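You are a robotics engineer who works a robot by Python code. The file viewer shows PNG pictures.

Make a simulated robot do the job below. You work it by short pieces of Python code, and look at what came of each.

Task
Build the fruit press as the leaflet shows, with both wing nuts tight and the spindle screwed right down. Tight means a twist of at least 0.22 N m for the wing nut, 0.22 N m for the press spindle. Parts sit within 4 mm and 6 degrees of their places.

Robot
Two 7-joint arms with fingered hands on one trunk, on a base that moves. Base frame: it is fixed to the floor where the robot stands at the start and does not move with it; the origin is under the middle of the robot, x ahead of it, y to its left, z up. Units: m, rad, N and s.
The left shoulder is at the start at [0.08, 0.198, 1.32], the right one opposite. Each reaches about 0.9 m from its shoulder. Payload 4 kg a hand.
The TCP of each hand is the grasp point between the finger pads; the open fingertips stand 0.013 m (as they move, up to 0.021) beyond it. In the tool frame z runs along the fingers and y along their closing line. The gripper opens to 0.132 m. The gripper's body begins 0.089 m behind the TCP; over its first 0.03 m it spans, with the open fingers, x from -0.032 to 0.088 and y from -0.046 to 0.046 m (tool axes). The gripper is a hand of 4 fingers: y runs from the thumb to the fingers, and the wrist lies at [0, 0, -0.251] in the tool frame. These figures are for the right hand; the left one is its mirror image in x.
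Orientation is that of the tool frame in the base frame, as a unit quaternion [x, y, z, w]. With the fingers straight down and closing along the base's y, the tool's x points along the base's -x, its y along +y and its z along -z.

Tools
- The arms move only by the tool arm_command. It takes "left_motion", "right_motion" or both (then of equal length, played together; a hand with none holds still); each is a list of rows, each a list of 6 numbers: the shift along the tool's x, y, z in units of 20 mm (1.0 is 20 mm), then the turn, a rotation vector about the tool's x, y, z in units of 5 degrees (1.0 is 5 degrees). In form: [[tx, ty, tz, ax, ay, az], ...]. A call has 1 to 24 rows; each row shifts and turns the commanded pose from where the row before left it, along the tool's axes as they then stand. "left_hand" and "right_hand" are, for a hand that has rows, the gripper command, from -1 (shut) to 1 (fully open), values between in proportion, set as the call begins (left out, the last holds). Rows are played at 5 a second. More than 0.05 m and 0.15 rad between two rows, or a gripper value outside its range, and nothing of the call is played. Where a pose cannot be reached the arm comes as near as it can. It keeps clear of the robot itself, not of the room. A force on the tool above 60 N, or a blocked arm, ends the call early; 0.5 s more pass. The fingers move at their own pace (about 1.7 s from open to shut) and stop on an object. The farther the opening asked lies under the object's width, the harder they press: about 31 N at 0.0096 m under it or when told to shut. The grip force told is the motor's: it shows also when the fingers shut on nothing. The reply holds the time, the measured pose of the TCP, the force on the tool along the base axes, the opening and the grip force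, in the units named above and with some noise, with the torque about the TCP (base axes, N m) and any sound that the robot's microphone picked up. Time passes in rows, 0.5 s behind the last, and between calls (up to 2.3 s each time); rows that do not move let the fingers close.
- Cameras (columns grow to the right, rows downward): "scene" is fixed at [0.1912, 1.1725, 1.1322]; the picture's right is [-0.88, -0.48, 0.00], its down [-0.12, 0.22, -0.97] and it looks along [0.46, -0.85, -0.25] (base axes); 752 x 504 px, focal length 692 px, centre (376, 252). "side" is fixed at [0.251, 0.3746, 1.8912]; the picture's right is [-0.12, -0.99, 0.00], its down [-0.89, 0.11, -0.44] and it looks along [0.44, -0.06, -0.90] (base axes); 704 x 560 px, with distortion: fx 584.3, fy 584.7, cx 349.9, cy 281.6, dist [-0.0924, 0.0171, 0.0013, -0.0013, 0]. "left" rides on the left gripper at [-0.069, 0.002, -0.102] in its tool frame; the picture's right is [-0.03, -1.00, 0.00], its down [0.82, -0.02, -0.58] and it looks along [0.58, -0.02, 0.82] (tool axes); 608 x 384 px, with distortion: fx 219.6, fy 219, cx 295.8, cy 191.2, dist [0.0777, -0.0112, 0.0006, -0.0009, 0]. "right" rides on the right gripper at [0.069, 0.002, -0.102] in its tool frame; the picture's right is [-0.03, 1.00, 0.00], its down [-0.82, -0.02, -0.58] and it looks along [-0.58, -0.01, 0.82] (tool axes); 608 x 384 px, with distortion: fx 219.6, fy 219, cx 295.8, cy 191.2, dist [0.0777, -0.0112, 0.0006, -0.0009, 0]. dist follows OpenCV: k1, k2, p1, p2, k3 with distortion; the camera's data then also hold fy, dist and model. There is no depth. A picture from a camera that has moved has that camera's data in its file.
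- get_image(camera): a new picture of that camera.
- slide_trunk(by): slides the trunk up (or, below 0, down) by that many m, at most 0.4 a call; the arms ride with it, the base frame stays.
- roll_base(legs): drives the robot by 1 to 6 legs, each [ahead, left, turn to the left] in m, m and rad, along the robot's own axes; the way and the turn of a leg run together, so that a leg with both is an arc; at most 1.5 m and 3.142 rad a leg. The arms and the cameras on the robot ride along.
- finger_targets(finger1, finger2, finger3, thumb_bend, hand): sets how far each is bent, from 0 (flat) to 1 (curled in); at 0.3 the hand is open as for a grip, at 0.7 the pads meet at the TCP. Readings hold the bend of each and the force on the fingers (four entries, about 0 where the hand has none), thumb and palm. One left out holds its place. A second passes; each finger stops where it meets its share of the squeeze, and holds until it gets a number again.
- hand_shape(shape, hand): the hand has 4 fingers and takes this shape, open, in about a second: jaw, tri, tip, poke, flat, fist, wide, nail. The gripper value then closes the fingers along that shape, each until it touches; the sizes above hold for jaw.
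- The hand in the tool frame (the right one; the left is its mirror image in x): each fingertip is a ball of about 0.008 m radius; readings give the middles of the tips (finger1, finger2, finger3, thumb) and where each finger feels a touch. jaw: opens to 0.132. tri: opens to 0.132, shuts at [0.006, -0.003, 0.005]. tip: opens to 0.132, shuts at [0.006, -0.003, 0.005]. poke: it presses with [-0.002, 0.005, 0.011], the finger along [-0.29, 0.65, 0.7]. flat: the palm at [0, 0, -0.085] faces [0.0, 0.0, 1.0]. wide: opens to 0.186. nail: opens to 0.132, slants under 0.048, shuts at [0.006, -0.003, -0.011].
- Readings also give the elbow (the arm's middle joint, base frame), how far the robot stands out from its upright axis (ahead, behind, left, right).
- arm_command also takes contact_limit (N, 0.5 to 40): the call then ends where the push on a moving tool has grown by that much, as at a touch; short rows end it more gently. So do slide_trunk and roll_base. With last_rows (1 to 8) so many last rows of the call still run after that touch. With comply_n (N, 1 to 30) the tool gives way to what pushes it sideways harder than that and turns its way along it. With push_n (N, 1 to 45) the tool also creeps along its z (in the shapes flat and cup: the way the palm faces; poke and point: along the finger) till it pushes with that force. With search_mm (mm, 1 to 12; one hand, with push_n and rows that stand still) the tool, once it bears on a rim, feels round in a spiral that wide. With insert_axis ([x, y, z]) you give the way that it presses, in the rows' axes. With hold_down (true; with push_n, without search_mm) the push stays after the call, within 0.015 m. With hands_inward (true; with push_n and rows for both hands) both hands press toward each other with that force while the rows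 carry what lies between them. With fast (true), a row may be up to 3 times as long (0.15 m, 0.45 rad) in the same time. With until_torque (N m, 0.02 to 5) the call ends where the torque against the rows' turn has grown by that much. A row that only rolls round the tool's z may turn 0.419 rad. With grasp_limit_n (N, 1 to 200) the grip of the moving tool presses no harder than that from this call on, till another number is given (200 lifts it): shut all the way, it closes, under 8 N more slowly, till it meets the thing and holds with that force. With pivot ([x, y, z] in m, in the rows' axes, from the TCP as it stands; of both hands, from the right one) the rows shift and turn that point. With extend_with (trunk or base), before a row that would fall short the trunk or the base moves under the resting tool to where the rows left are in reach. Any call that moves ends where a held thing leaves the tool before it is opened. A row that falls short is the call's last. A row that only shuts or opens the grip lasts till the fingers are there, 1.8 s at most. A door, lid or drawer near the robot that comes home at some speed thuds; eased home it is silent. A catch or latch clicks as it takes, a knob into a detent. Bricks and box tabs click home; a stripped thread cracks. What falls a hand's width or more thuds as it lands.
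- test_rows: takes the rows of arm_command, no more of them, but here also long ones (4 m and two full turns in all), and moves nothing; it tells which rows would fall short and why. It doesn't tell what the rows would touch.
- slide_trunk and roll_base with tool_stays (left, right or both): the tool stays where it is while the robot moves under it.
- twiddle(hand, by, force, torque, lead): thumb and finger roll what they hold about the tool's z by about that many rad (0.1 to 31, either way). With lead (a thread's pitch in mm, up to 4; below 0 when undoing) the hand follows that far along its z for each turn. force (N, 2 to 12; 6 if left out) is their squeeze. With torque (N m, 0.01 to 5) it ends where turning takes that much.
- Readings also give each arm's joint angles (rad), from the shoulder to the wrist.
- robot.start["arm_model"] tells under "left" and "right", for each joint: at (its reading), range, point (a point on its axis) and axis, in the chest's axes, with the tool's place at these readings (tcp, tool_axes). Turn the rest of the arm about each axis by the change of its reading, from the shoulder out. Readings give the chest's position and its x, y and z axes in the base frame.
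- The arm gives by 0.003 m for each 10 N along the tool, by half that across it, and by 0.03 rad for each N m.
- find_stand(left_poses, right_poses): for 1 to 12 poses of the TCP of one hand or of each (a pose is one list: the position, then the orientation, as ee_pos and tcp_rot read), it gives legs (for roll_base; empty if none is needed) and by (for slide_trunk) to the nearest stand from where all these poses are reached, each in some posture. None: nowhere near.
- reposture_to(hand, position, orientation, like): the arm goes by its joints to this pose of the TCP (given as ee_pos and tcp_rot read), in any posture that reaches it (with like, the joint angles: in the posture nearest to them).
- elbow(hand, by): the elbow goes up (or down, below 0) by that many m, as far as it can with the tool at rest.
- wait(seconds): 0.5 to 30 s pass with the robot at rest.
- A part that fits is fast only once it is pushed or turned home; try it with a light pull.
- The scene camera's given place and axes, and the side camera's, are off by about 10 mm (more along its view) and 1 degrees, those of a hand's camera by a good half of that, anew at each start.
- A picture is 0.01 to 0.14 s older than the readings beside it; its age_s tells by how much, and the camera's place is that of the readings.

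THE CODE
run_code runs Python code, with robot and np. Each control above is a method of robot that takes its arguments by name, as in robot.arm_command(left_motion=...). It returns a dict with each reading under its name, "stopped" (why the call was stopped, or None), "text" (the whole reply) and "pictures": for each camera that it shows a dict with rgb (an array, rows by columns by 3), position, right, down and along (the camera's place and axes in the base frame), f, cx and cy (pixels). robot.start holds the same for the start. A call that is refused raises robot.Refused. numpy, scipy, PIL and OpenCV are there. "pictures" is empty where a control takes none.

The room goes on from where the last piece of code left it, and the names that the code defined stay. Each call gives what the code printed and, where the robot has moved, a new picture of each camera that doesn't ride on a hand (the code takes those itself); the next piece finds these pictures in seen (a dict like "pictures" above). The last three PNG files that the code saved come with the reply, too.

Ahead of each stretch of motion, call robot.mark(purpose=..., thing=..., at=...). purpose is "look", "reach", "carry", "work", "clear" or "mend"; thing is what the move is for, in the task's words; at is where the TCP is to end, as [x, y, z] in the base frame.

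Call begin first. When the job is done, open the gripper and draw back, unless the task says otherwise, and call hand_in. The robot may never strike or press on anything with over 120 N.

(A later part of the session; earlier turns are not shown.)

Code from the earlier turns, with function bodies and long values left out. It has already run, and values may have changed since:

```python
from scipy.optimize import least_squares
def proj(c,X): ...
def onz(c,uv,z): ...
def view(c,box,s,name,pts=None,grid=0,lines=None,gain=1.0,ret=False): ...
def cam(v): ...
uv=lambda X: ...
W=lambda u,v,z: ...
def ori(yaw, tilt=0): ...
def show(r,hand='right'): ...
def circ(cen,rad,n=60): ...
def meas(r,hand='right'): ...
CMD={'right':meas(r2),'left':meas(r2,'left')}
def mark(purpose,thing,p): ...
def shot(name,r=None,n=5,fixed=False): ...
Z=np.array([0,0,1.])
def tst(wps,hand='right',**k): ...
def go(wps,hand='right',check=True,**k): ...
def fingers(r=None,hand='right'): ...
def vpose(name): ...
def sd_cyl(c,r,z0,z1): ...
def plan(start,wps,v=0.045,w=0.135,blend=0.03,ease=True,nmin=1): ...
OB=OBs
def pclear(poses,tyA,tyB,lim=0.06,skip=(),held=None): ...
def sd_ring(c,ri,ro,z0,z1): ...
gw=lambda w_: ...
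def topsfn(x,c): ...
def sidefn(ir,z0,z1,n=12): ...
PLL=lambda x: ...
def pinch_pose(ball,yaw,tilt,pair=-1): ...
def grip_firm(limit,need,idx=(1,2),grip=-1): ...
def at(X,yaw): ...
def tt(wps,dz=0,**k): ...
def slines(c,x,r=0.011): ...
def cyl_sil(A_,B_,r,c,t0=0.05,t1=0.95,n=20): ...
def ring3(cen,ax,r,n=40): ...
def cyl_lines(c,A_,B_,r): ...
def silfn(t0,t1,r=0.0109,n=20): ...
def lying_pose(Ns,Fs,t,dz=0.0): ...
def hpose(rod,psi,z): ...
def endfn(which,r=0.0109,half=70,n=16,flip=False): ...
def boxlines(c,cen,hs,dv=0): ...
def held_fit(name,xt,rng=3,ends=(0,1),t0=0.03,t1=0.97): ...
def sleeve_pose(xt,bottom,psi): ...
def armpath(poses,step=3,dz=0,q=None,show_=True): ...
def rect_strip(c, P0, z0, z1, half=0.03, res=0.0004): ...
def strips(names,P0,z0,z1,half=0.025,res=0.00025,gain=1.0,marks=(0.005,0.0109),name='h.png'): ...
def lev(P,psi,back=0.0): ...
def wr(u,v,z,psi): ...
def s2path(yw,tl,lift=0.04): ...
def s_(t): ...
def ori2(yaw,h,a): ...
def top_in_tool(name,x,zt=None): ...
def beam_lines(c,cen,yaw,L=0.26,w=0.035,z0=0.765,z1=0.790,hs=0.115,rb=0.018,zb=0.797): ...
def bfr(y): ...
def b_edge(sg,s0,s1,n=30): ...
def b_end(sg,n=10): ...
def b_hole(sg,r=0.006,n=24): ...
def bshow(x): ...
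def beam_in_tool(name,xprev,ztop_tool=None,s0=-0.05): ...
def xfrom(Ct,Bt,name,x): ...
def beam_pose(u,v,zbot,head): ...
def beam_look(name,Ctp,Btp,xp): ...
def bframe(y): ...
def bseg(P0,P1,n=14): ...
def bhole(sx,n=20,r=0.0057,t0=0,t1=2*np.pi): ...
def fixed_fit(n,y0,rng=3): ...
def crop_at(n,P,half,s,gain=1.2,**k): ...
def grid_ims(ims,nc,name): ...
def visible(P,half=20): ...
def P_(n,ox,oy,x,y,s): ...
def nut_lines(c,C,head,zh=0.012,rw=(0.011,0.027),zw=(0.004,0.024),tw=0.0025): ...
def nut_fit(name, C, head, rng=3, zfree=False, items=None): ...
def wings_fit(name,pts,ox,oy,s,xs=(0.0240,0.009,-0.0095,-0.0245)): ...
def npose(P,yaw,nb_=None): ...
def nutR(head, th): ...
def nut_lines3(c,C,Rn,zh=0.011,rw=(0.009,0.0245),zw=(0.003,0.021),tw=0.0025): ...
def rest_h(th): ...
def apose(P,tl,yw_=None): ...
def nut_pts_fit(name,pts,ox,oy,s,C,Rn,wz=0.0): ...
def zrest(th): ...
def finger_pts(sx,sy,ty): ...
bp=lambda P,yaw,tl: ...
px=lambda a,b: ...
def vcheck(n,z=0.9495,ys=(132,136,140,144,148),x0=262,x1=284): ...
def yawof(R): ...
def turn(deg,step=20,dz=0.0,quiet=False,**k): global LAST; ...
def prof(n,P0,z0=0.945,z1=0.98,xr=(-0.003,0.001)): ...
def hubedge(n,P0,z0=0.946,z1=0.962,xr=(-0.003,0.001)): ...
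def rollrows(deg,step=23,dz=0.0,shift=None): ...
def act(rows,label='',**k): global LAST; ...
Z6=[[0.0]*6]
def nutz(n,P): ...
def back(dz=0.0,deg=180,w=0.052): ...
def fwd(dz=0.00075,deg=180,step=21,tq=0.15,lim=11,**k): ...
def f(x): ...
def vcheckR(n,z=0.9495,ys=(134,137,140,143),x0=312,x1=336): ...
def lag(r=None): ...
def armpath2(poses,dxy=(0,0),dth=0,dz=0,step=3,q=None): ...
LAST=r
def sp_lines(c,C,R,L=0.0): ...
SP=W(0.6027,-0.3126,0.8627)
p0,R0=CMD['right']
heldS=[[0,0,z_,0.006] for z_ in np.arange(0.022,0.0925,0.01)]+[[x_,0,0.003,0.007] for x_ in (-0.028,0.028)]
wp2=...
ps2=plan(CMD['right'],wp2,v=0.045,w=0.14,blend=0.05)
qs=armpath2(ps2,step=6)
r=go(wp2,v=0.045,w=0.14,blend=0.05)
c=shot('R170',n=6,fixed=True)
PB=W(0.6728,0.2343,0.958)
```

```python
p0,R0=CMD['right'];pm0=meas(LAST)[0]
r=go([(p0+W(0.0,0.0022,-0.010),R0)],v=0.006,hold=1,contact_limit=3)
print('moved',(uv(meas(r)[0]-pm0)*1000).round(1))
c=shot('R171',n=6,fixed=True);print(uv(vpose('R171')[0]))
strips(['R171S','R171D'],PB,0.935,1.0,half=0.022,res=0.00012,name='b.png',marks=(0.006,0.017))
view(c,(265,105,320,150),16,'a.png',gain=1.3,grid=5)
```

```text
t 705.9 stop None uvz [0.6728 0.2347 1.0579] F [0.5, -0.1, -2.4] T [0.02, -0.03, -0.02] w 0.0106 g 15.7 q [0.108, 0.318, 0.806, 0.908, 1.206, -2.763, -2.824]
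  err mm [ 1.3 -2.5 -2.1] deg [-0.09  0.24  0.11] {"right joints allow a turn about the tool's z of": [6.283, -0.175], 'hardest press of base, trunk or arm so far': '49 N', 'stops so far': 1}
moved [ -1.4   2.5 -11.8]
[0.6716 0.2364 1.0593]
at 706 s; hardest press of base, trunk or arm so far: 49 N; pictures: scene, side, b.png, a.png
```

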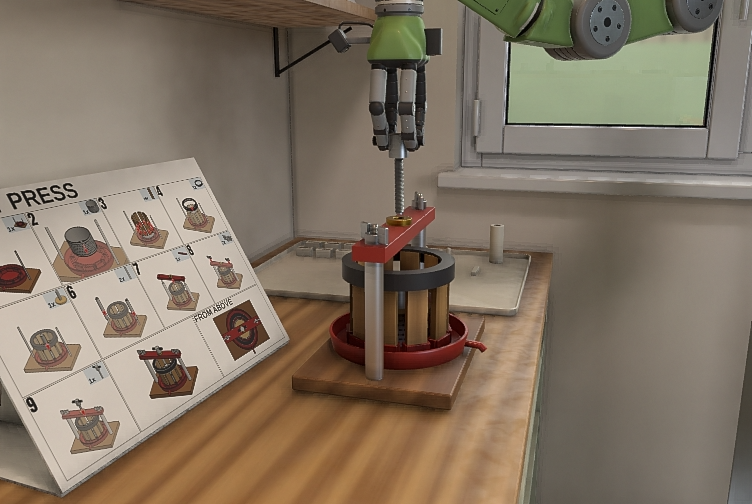

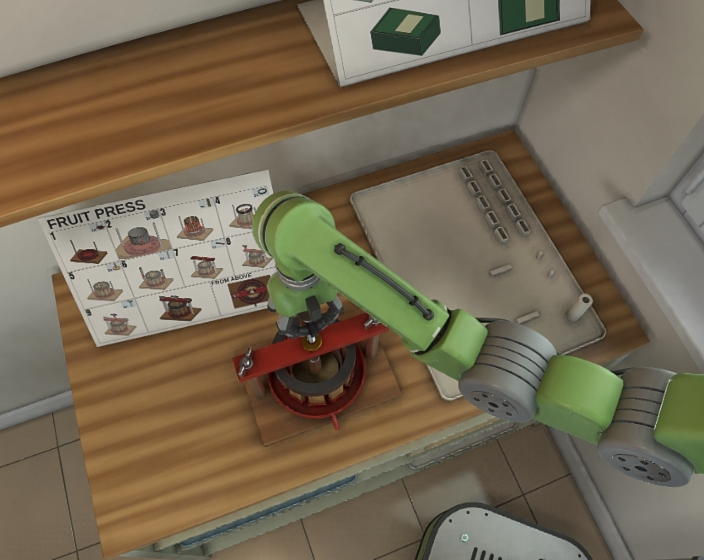

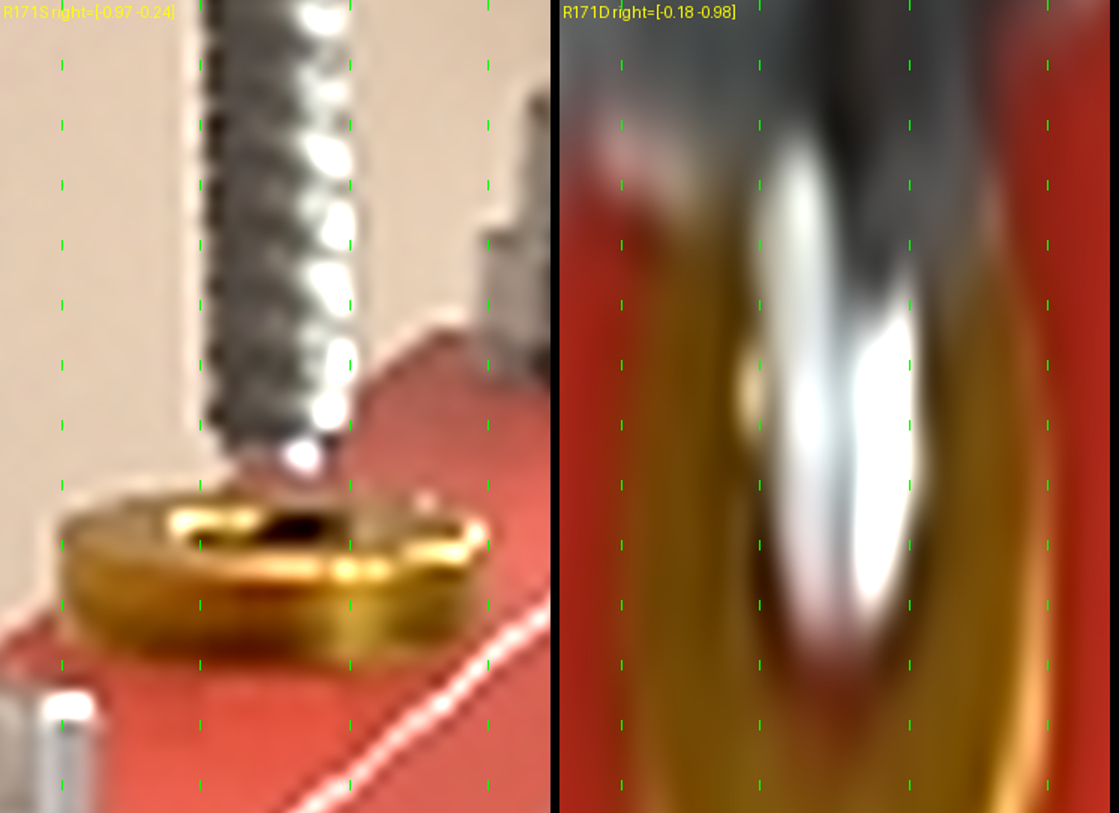

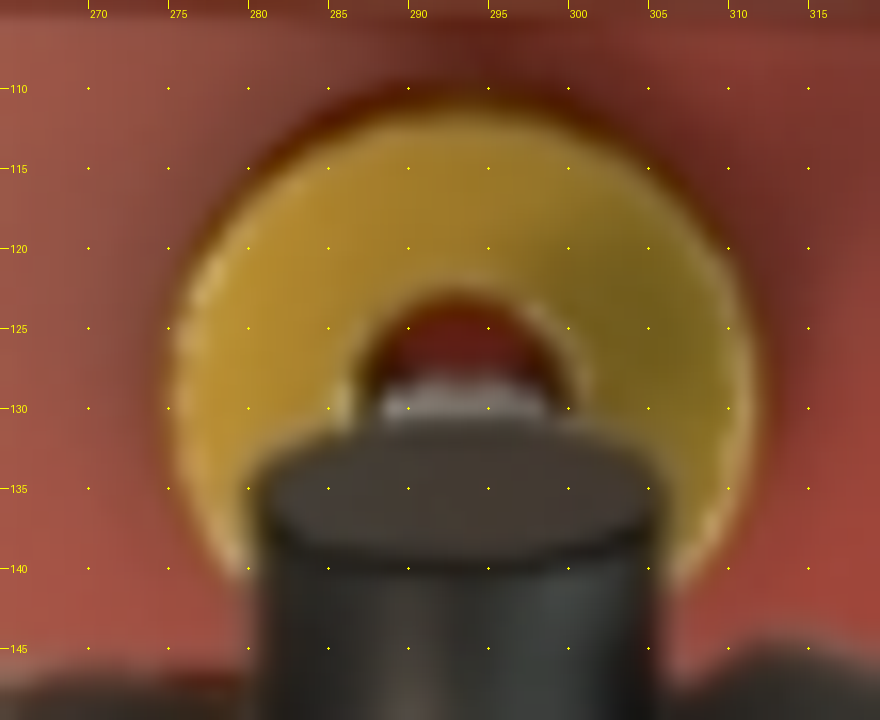

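```python
p0,R0=CMD['right'];pm0=meas(LAST)[0]
r=go([(p0+W(0.0009,0,-0.003),R0),(p0+W(0.0009,0,-0.012),R0),(p0+W(0.0002,-0.0012,-0.04),R0),(p0+W(-0.0003,-0.0022,-0.077),R0)],v=0.0048,blend=0.002,ease=False,contact_limit=5)
print('moved',(uv(meas(r)[0]-pm0)*1000).round(1));fingers()
c=shot('R172',n=6,fixed=True);print(uv(vpose('R172')[0]))
strips(['R172S'],PB,0.85,1.03,half=0.045,res=0.00025,name='b.png',marks=(0.006,0.017))
view(c,(230,90,360,250),6,'a.png',gain=1.3)
```

```text
t 709.8 stop None uvz [0.6722 0.2319 0.9841] F [0.2, 1.5, -0.6] T [-0.04, 0.0, 0.01] w 0.0062 g 5.5 q [0.112, 0.387, 0.408, 1.145, 1.005, -2.524, -3.028]
  err mm [ 1.  -3.1  1.1] deg [0.02 0.23 0.11] {"right joints allow a turn about the tool's z of": [6.283, 0.0], 'hardest press of base, trunk or arm so far': '49 N', 'stops so far': 1}
moved [ -0.6  -2.8 -73.8]
  bend [0.71, 0.71, 0.69, 0.67] forces [0.2, 0.5, 0.5, 0.1, 0.7, 0.0] tips [[0.0184, 0.0063, 0.0038], [-0.0182, 0.0059, 0.0039], [-0.0181, -0.0098, 0.0053], [0.0193, -0.011, 0.004]] touch [None, [-0.0128, -0.0002, 0.0039], [-0.0165, -0.0065, 0.0016], [0.018, -0.0081, -0.0026]]
[0.6708 0.2333 0.9849]
at 710 s; hardest press of base, trunk or arm so far: 49 N; pictures: scene, side, b.png, a.png
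```

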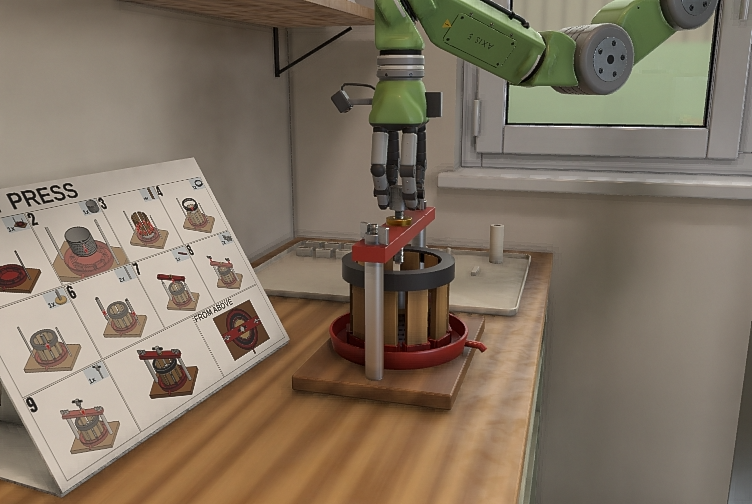

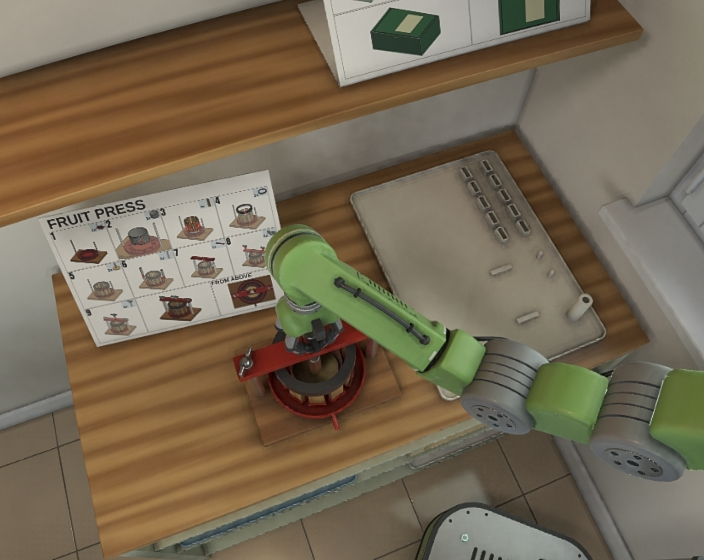

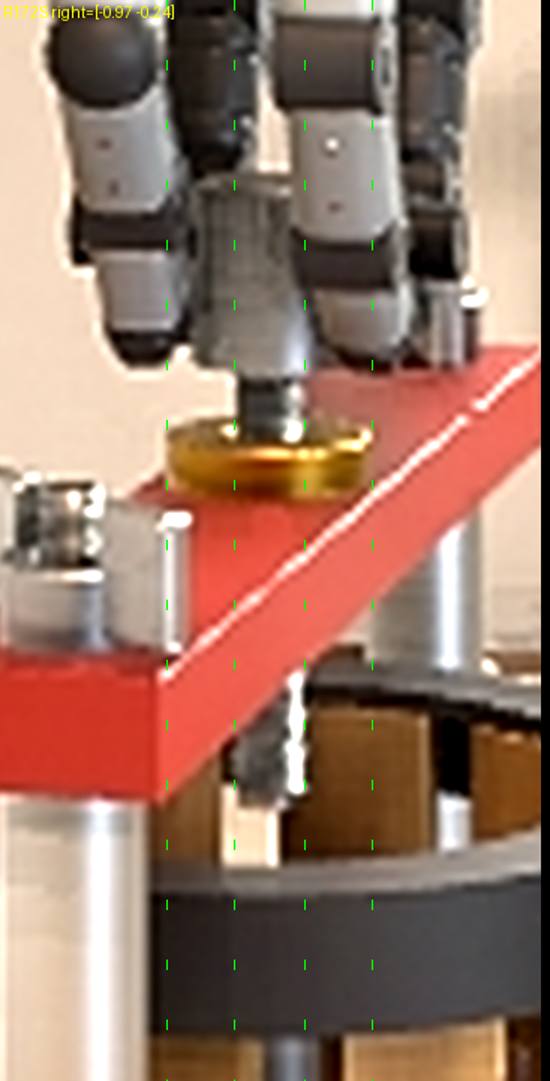

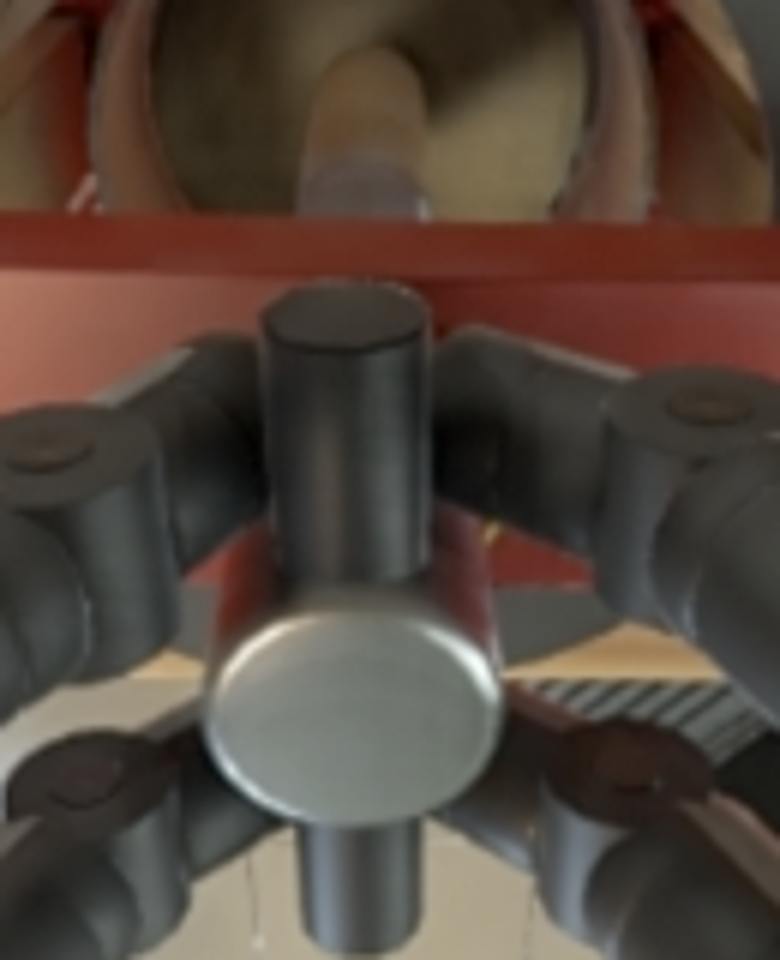

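```python
def sp_fit(n,pts,ox,oy,s,C0,zw=300):
    c=cam(n);pv,Rv=vpose(n);obs=np.array([(ox+a/s-0.5,oy+b/s-0.5) for a,b in pts]);yw_=yawof(Rv)
    def f(x):
        R_=nutR(yw_+x[3],0);C=C0+x[:3]
        top=proj(c,C+circ([0,0,0.0073],0.0127)@R_.T);t=np.linspace(0,2*np.pi,49)
        near=proj(c,C+np.c_[np.full(49,-0.033),0.006*np.cos(t),0.006*np.sin(t)]@R_.T);far=proj(c,C+np.c_[np.full(49,0.033),0.006*np.cos(t),0.006*np.sin(t)]@R_.T)
        m=[top[:,0].min()-obs[0,0],top[:,0].max()-obs[1,0],top[:,1].max()-obs[2,1],near[:,0].min()-obs[3,0],near[:,0].max()-obs[4,0],near[:,1].min()-obs[5,1],far[:,0].min()-obs[6,0],far[:,0].max()-obs[7,0],far[:,1].max()-obs[8,1]]
        return np.r_[m,x[2]*zw]
    so=least_squares(f,np.zeros(4),x_scale=[.001,.001,.001,1]);C=C0+so.x[:3]
    print('bar centre',uv(C).round(4),'in tool',((C-pv)@Rv).round(4),'dyaw',so.x[3].round(1),'res',so.fun.round(1));return C,so.x[3]
Cs,dy_=sp_fit('R172',[(203,0),(503,0),(0,828),(260,0),(433,0),(0,281),(300,0),(424,0),(0,955)],230,90,6,W(0.672,0.235,0.991),zw=1500)
Cr,_=sp_fit('R170',[(243,0),(526,0),(0,890),(305,0),(460,0),(0,364),(325,0),(443,0),(0,1025)],230,70,6,vpose('R170')[0]-0.003*Z,zw=1500)
view(c,(230,90,360,260),6,'a.png',gain=1.3,lines=sp_lines(c,Cs,nutR(yawof(vpose('R172')[1])+dy_,0)))
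c1=cam('R171');print('bush (view terms)',uv(onz(c1,(293.4,129.3),0.958)),uv(onz(cam('R170'),(291,127),0.958)))
```

```text
bar centre [0.6717 0.236  0.9913] in tool [ 0.001  -0.0027 -0.0065] dyaw -1.3 res [ 0.1  0.  -1.1  1.  -1.1  0.3  0.6 -0.7  0.6  0.5]
bar centre [0.6731 0.2341 1.0677] in tool [ 0.0002 -0.0002  0.0021] dyaw -1.6 res [ 0.1 -0.4 -1.2  0.5 -0.4  1.3  0.8 -0.6 -1.2  1.3]
bush (view terms) [0.6723 0.2369 0.958 ] [0.6721 0.2369 0.958 ]
at 710 s; hardest press of base, trunk or arm so far: 49 N; pictures: a.png
```

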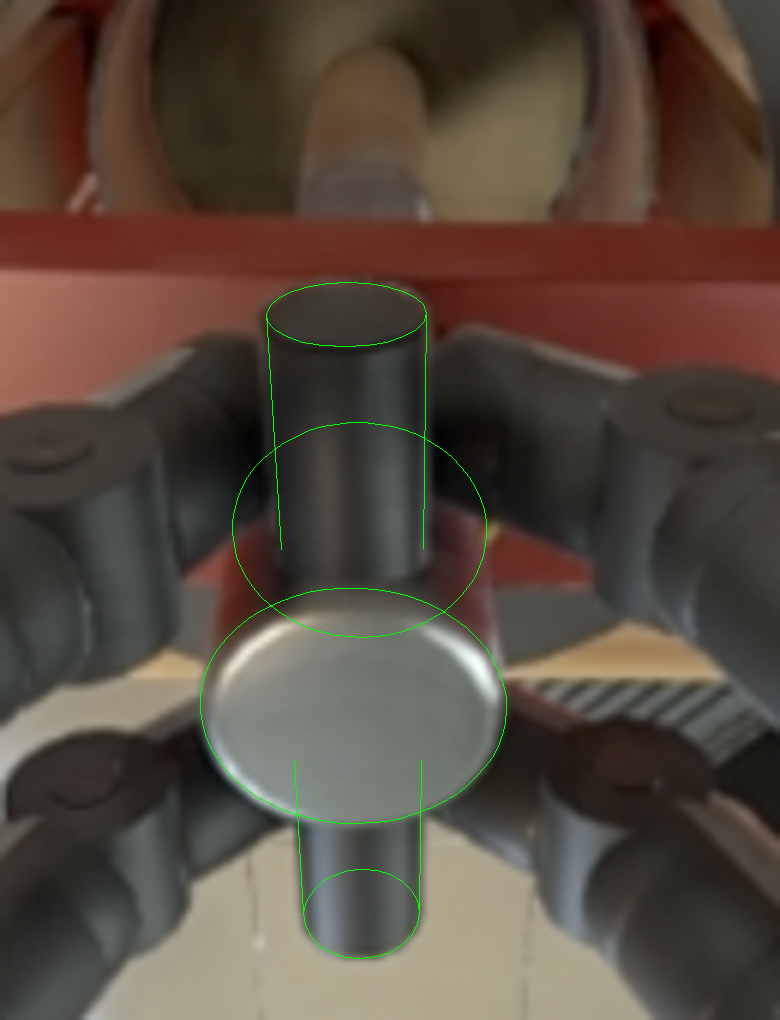

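```python
mark('mend','press spindle',meas(LAST)[0]+0.011*Z)
d=np.array([0.0008,-0.0027,-0.0105])/0.02
r=act(Z6+[[*(d*0.35),0,0,0.15],[*(d*0.4),0,0,0.15],[*(d*0.25),0,0,0.1]]+Z6,'rise',right_hand=gw(0.028));fingers()
c=shot('R173',n=5,fixed=True);pv,Rv=vpose('R173');print('bar in tool',((Cs-pv)@Rv).round(4),uv(pv))
view(c,(230,90,360,260),6,'a.png',gain=1.3,lines=sp_lines(c,Cs,nutR(180.8,0)))
strips(['R173S'],PB,0.94,1.03,half=0.045,res=0.00015,name='b.png',marks=(0.006,0.017))
```

```text
rise t 711.7 dt 1.9 uvz [0.6734 0.2355 0.9938] yaw -179.7 F [1.0, -0.9, 0.3] Tz -0.02 w 0.0295 ff [0.0, 0.0, 0.0, 0.1] q [ 0.11  0.4   0.43  1.13  1.04 -2.56 -2.96]  
  bend [0.61, 0.62, 0.61, 0.61] forces [0.0, 0.0, 0.0, 0.0, 0.1, 0.1] tips [[0.0179, 0.0219, 0.0053], [-0.0178, 0.0219, 0.0048], [-0.0177, -0.0226, 0.0048], [0.0192, -0.0227, 0.0054]] touch None
bar in tool [-0.0002  0.0005  0.0036] [0.672  0.2366 0.9949]
at 712 s; hardest press of base, trunk or arm so far: 49 N; pictures: scene, side, a.png, b.png
```

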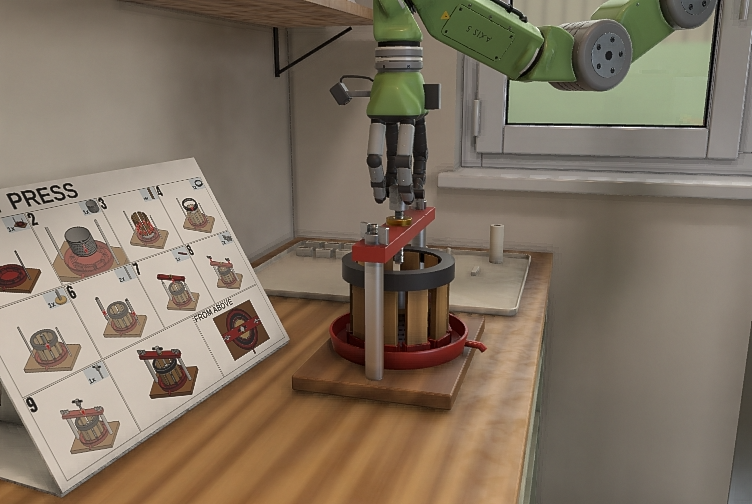

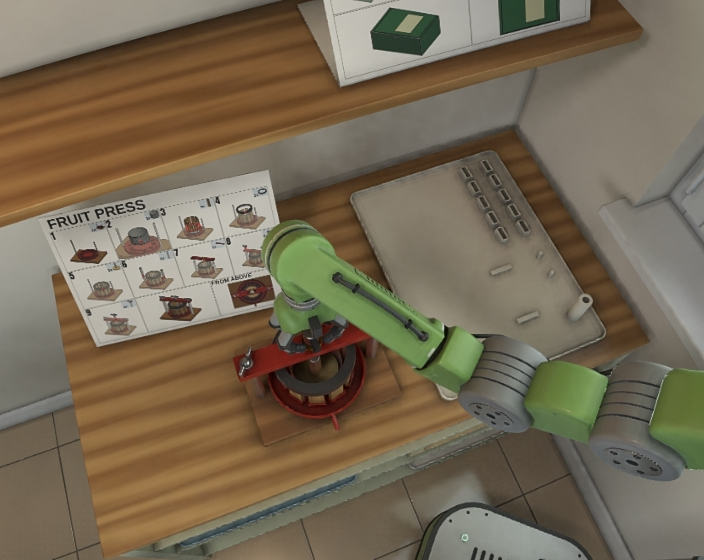

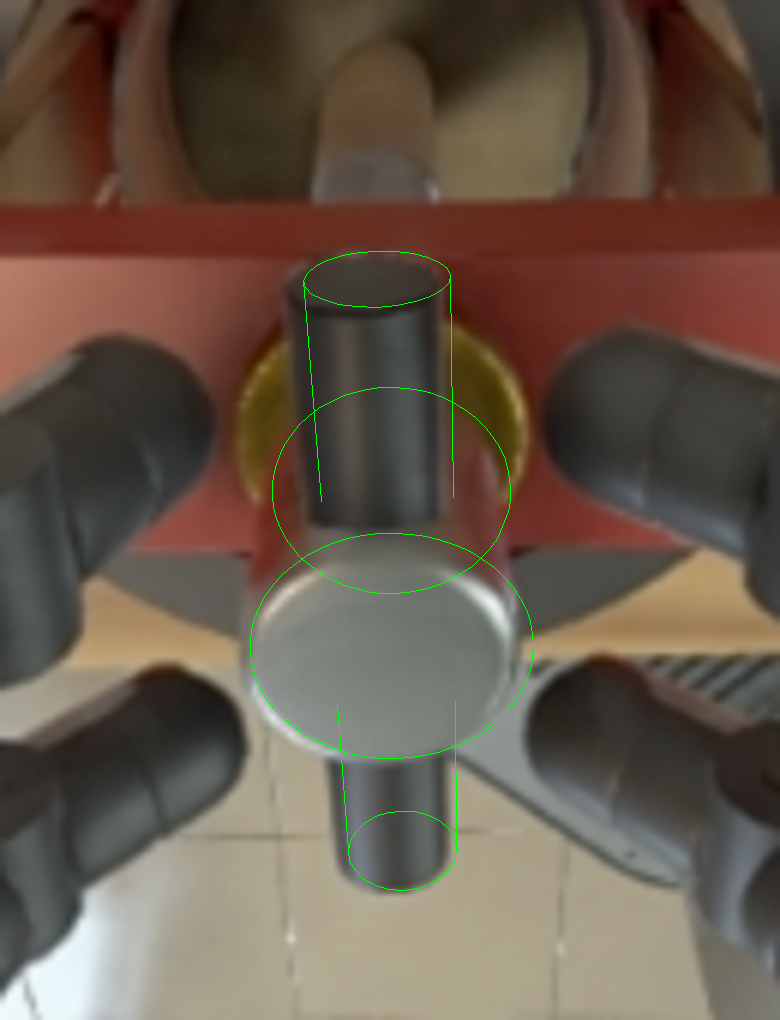

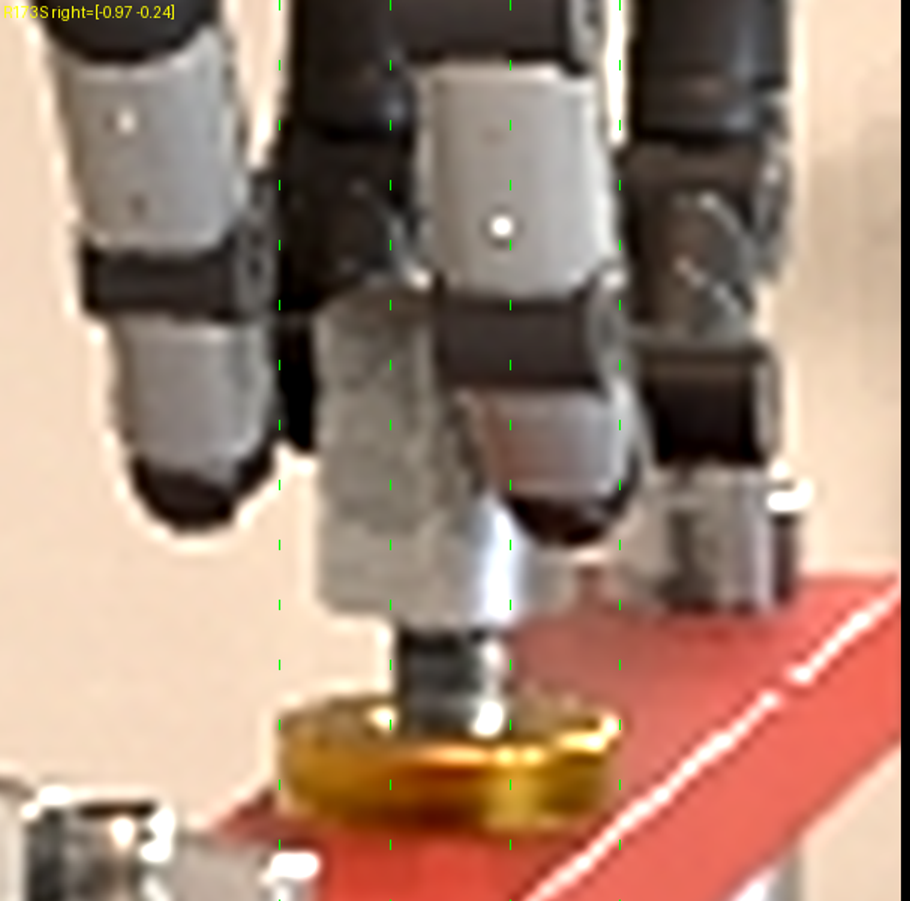

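```python
mark('work','press spindle',W(0.672,0.236,0.984))
r=act(Z6+rollrows(332,step=19,dz=0.003),'start',right_hand=-1,grasp_limit_n=13,until_torque=0.2);fingers()
c=shot('R174',n=5,fixed=True);print(LAST["right joints allow a turn about the tool's z of"])
view(c,(230,90,360,260),6,'a.png',gain=1.3)
strips(['R173S','R174S'],PB,0.88,1.01,half=0.03,res=0.0002,name='b.png',marks=(0.006,0.017))
```

```text
start t 717.2 dt 5.5 uvz [0.6729 0.2355 0.9902] yaw -151.7 F [-0.5, -2.1, 0.5] Tz 0.05 w 0.0102 ff [10.8, 12.2, 10.8, 11.1] q [ 0.11  0.19  1.18  0.31  0.71 -2.08  2.5 ]  
  bend [0.69, 0.68, 0.69, 0.67] forces [10.8, 12.2, 10.8, 0.0, 11.1, 0.1] tips [[0.0181, 0.0105, 0.0048], [-0.0176, 0.0123, 0.0058], [-0.0183, -0.0099, 0.0038], [0.0178, -0.0122, 0.0048]] touch [[0.0181, 0.0052, 0.0028], [-0.0186, 0.0073, 0.0032], [-0.0183, -0.006, 0.0026], [0.0189, -0.0082, 0.0033]]
[0.524, -5.76]
at 717 s; hardest press of base, trunk or arm so far: 49 N; pictures: scene, side, a.png, b.png
```

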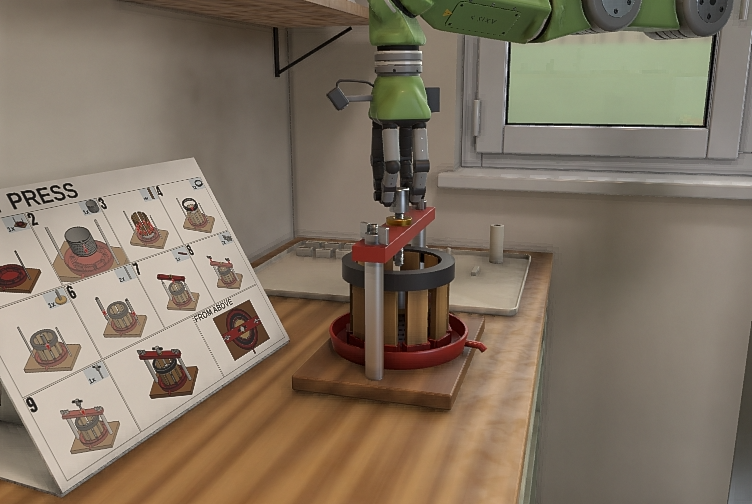

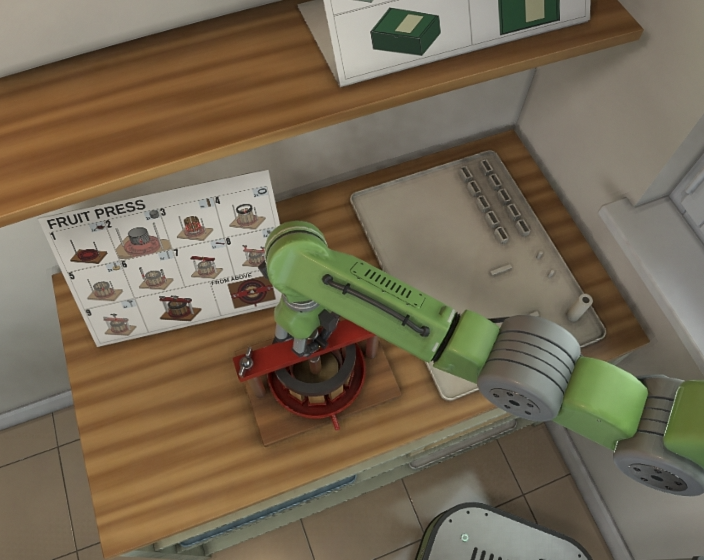

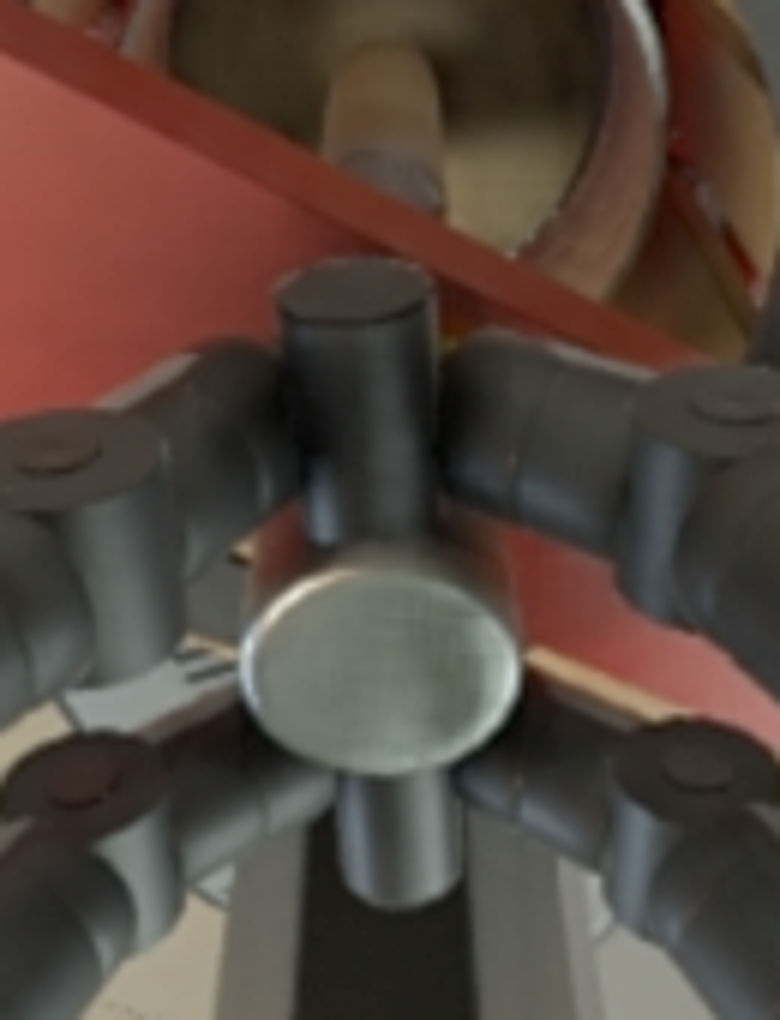

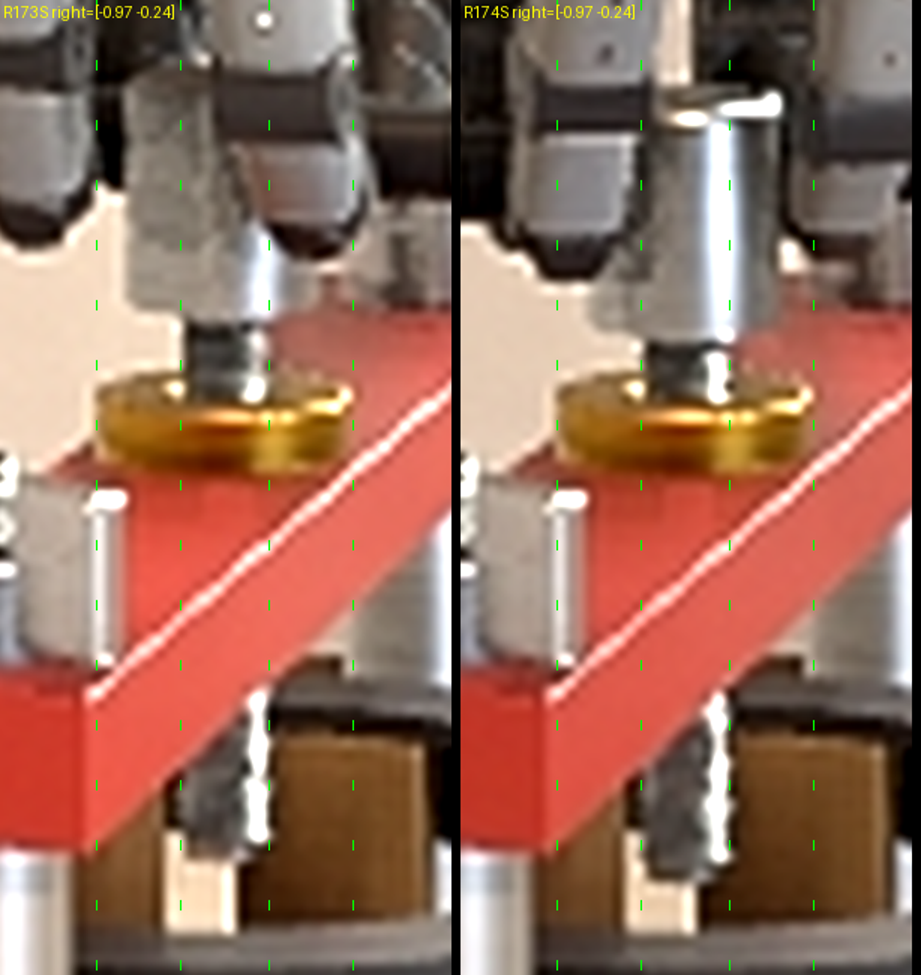

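```python
for i in range(4):
    a=lag();a=float(np.clip(a,0,10)) if a>4 else 0.0
    r=back(deg=180+a,w=0.07,dz=-0.0012 if i==0 else 0.0)
    if i==0: shot('R175',n=3)
    r=fwd(deg=180+a,dz=0.0015,lim=12)
    print('   touch z',[None if t is None else t[2] for t in (r.get('right_touch') or [])],'lag',round(lag(),1))
    if r['stopped'] or min(r['right_finger forces'][j] for j in (0,1,2,4))<3: break
c=shot('R176',n=5,fixed=True)
grid_ims([view(cam(n),(220,100,370,260),5,None,gain=1.3,ret=True) for n in ('R175','R176')],2,'a.png')
strips(['R174S','R176S'],PB,0.88,1.01,half=0.03,res=0.0002,name='b.png',marks=(0.006,0.017))
```

```text
back t 721.0 dt 3.8 uvz [0.6733 0.2358 0.9914] yaw 28.4 F [0.5, -0.4, -0.6] Tz -0.02 w 0.0698 ff [0.0, 0.0, 0.1, 0.0] q [ 0.11  0.26  0.82  0.78  0.89 -2.37 -0.46]  
fwd  t 725.6 dt 4.6 uvz [0.6709 0.2355 0.9883] yaw -151.7 F [-2.0, -1.7, -1.2] Tz 0.03 w 0.0084 ff [10.6, 11.9, 10.3, 11.8] q [ 0.11  0.18  1.18  0.31  0.71 -2.08  2.5 ]  
   touch z [0.0044, 0.0039, 0.0042, 0.0042] lag 0.2
back t 729.2 dt 3.6 uvz [0.6751 0.2343 0.9894] yaw 28.4 F [0.4, 0.4, -0.7] Tz -0.01 w 0.0696 ff [0.0, 0.0, 0.0, 0.1] q [ 0.11  0.26  0.8   0.8   0.89 -2.37 -0.46]  
fwd  t 733.8 dt 4.6 uvz [0.6729 0.2352 0.9865] yaw -151.8 F [-1.9, -3.6, 0.4] Tz 0.04 w 0.0076 ff [10.4, 11.1, 9.8, 11.3] q [ 0.11  0.18  1.17  0.33  0.71 -2.08  2.5 ]  
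   touch z [0.0033, 0.0044, 0.0032, 0.0044] lag 2.5
back t 737.5 dt 3.7 uvz [0.6716 0.2341 0.9886] yaw 28.5 F [-0.8, -0.7, 1.0] Tz 0.03 w 0.0695 ff [0.1, 0.0, 0.0, 0.0] q [ 0.11  0.25  0.82  0.78  0.88 -2.35 -0.48]  
fwd  t 742.2 dt 4.7 uvz [0.6719 0.2348 0.9851] yaw -151.8 F [-1.9, -1.9, 0.4] Tz 0.04 w 0.0086 ff [10.3, 10.4, 9.7, 11.0] q [ 0.11  0.18  1.17  0.34  0.71 -2.08  2.5 ]  
   touch z [0.0026, 0.0038, 0.0025, 0.0029] lag 3.0
back t 746.0 dt 3.8 uvz [0.6729 0.2349 0.9867] yaw 28.5 F [0.3, 0.0, -0.5] Tz 0.01 w 0.0694 ff [0.1, 0.0, 0.1, 0.0] q [ 0.11  0.25  0.81  0.79  0.87 -2.34 -0.48]  
fwd  t 750.6 dt 4.6 uvz [0.6734 0.2358 0.9832] yaw -151.7 F [-3.6, -2.0, 0.2] Tz 0.06 w 0.0093 ff [9.2, 10.6, 10.1, 10.1] q [ 0.11  0.19  1.16  0.34  0.71 -2.08  2.5 ]  
   touch z [0.0033, 0.0024, 0.0037, 0.0035] lag 5.6
at 751 s; hardest press of base, trunk or arm so far: 49 N; pictures: scene, side, a.png, b.png
```

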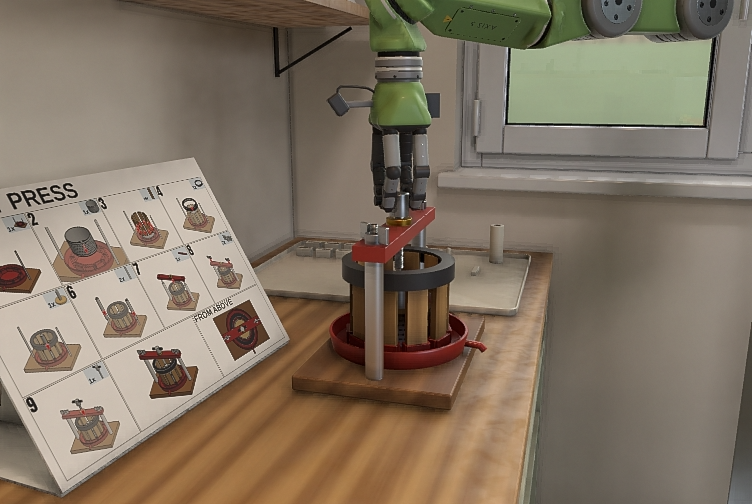

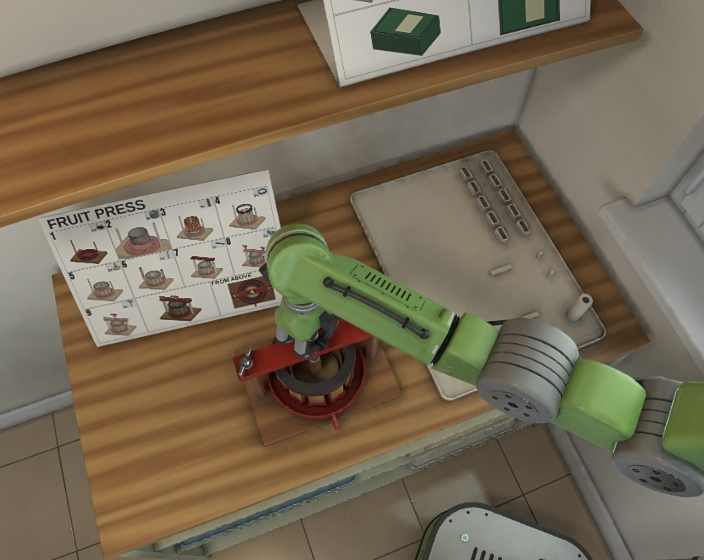

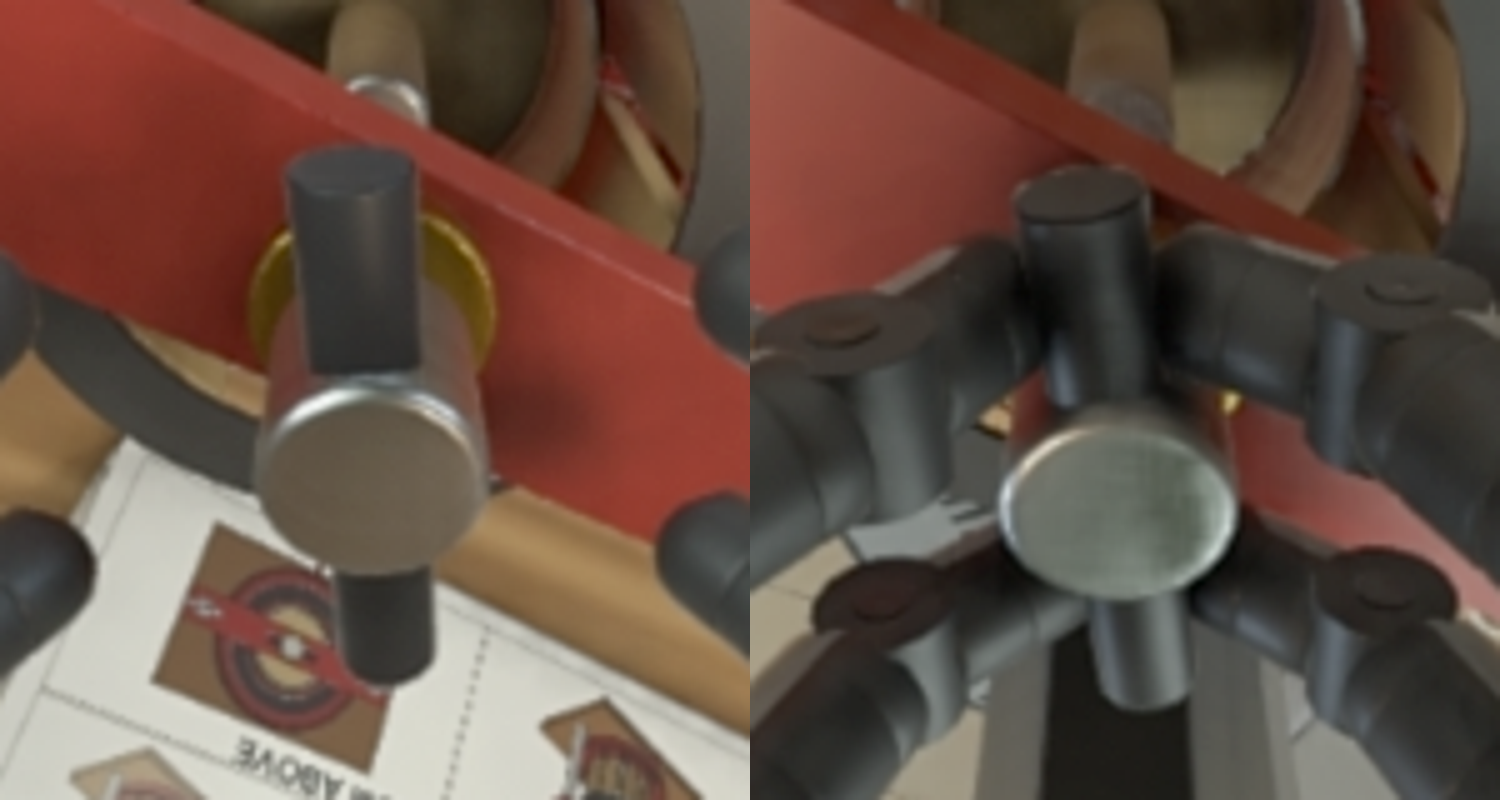

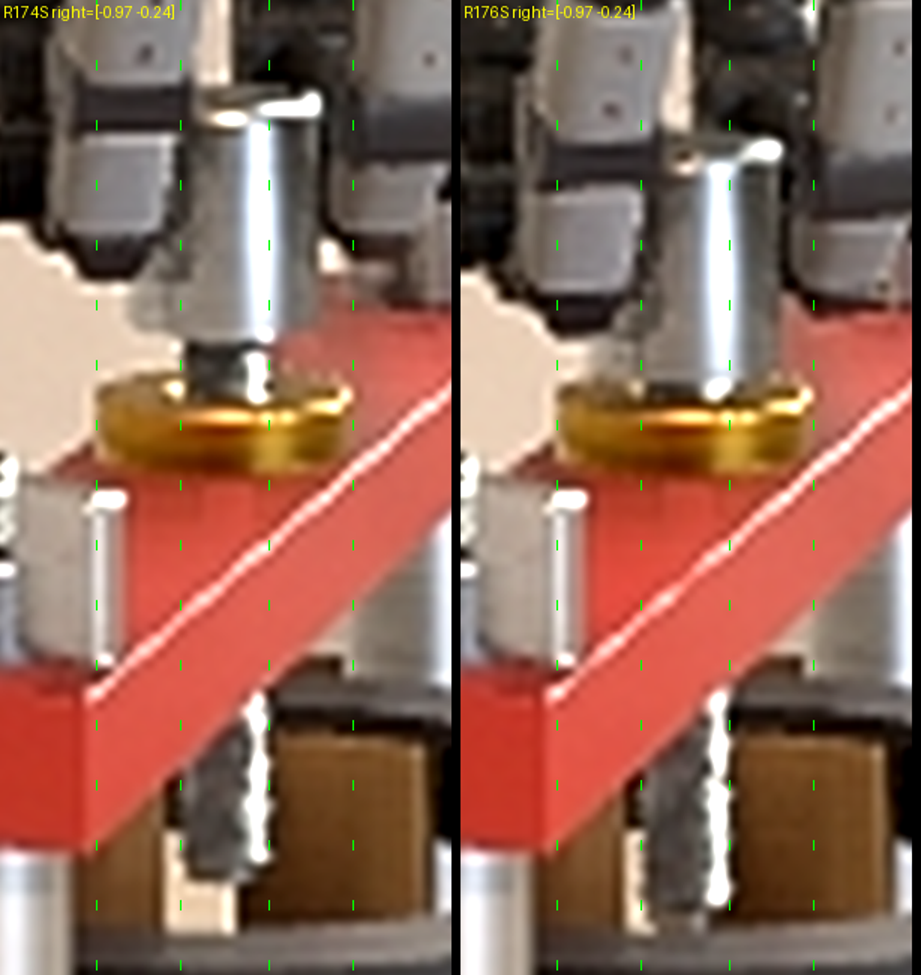

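```python
for i,st in enumerate((16,11,11)):
    a=lag();a=float(np.clip(a,0,10)) if a>4 else 0.0
    r=back(deg=180+a,w=0.07,dz=-0.0008 if i==0 else 0.0)
    r=fwd(deg=180+a,dz=0.0015,lim=12,step=st,tq=0.14)
    print('   touch z',[None if t is None else t[2] for t in (r.get('right_touch') or [])],'lag',round(lag(),1))
    if r['stopped'] or min(r['right_finger forces'][j] for j in (0,1,2,4))<3: break
c=shot('R177',n=5,fixed=True)
view(c,(220,100,370,260),5,'a.png',gain=1.3)
strips(['R176S','R177S'],PB,0.88,1.01,half=0.03,res=0.0002,name='b.png',marks=(0.006,0.017))
```

```text
back t 754.6 dt 4.0 uvz [0.674  0.2353 0.9865] yaw 34.1 F [0.4, -0.5, -0.3] Tz 0.04 w 0.0693 ff [0.0, 0.0, 0.0, 0.0] q [ 0.11  0.26  0.8   0.78  0.87 -2.34 -0.58]  
fwd  t 759.8 dt 5.2 uvz [0.6719 0.2353 0.9828] yaw -151.7 F [-3.7, -0.6, 0.4] Tz 0.06 w 0.009 ff [10.0, 11.1, 10.5, 12.1] q [ 0.11  0.18  1.16  0.34  0.71 -2.08  2.5 ]  
   touch z [0.0025, 0.004, 0.0037, 0.0045] lag 0.3
back t 763.8 dt 4.0 uvz [0.6725 0.2355 0.9834] yaw 28.3 F [-0.8, -0.1, 0.0] Tz 0.01 w 0.069 ff [0.0, 0.0, 0.0, 0.0] q [ 0.11  0.25  0.81  0.78  0.87 -2.33 -0.48]  
fwd  t 770.2 dt 6.4 uvz [0.6722 0.2365 0.981 ] yaw -151.8 F [-1.7, 0.5, -0.1] Tz 0.04 w 0.0091 ff [10.0, 10.2, 10.0, 11.7] q [ 0.11  0.18  1.16  0.34  0.7  -2.07  2.5 ]  
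   touch z [0.0044, 0.0025, 0.0033, 0.0033] lag 2.9
back t 773.9 dt 3.7 uvz [0.6733 0.2356 0.9832] yaw 28.4 F [-0.6, -0.4, 0.5] Tz 0.02 w 0.069 ff [0.0, 0.1, 0.1, 0.0] q [ 0.11  0.26  0.78  0.8   0.87 -2.34 -0.48]  
fwd  t 777.5 dt 3.6 uvz [0.6731 0.2362 0.9803] yaw 4.1 F [0.5, 1.8, -0.4] Tz -0.11 w 0.0101 ff [12.1, 10.0, 10.5, 10.2] q [ 0.11  0.24  0.86  0.72  0.84 -2.29 -0.09] stopped in row 6 (right hand): the torque grew by the amount asked; the commanded pose is now the measured one 
   touch z [0.0043, 0.0027, 0.0032, 0.0038] lag 4.8
at 777 s; hardest press of base, trunk or arm so far: 49 N; pictures: scene, side, a.png, b.png
```

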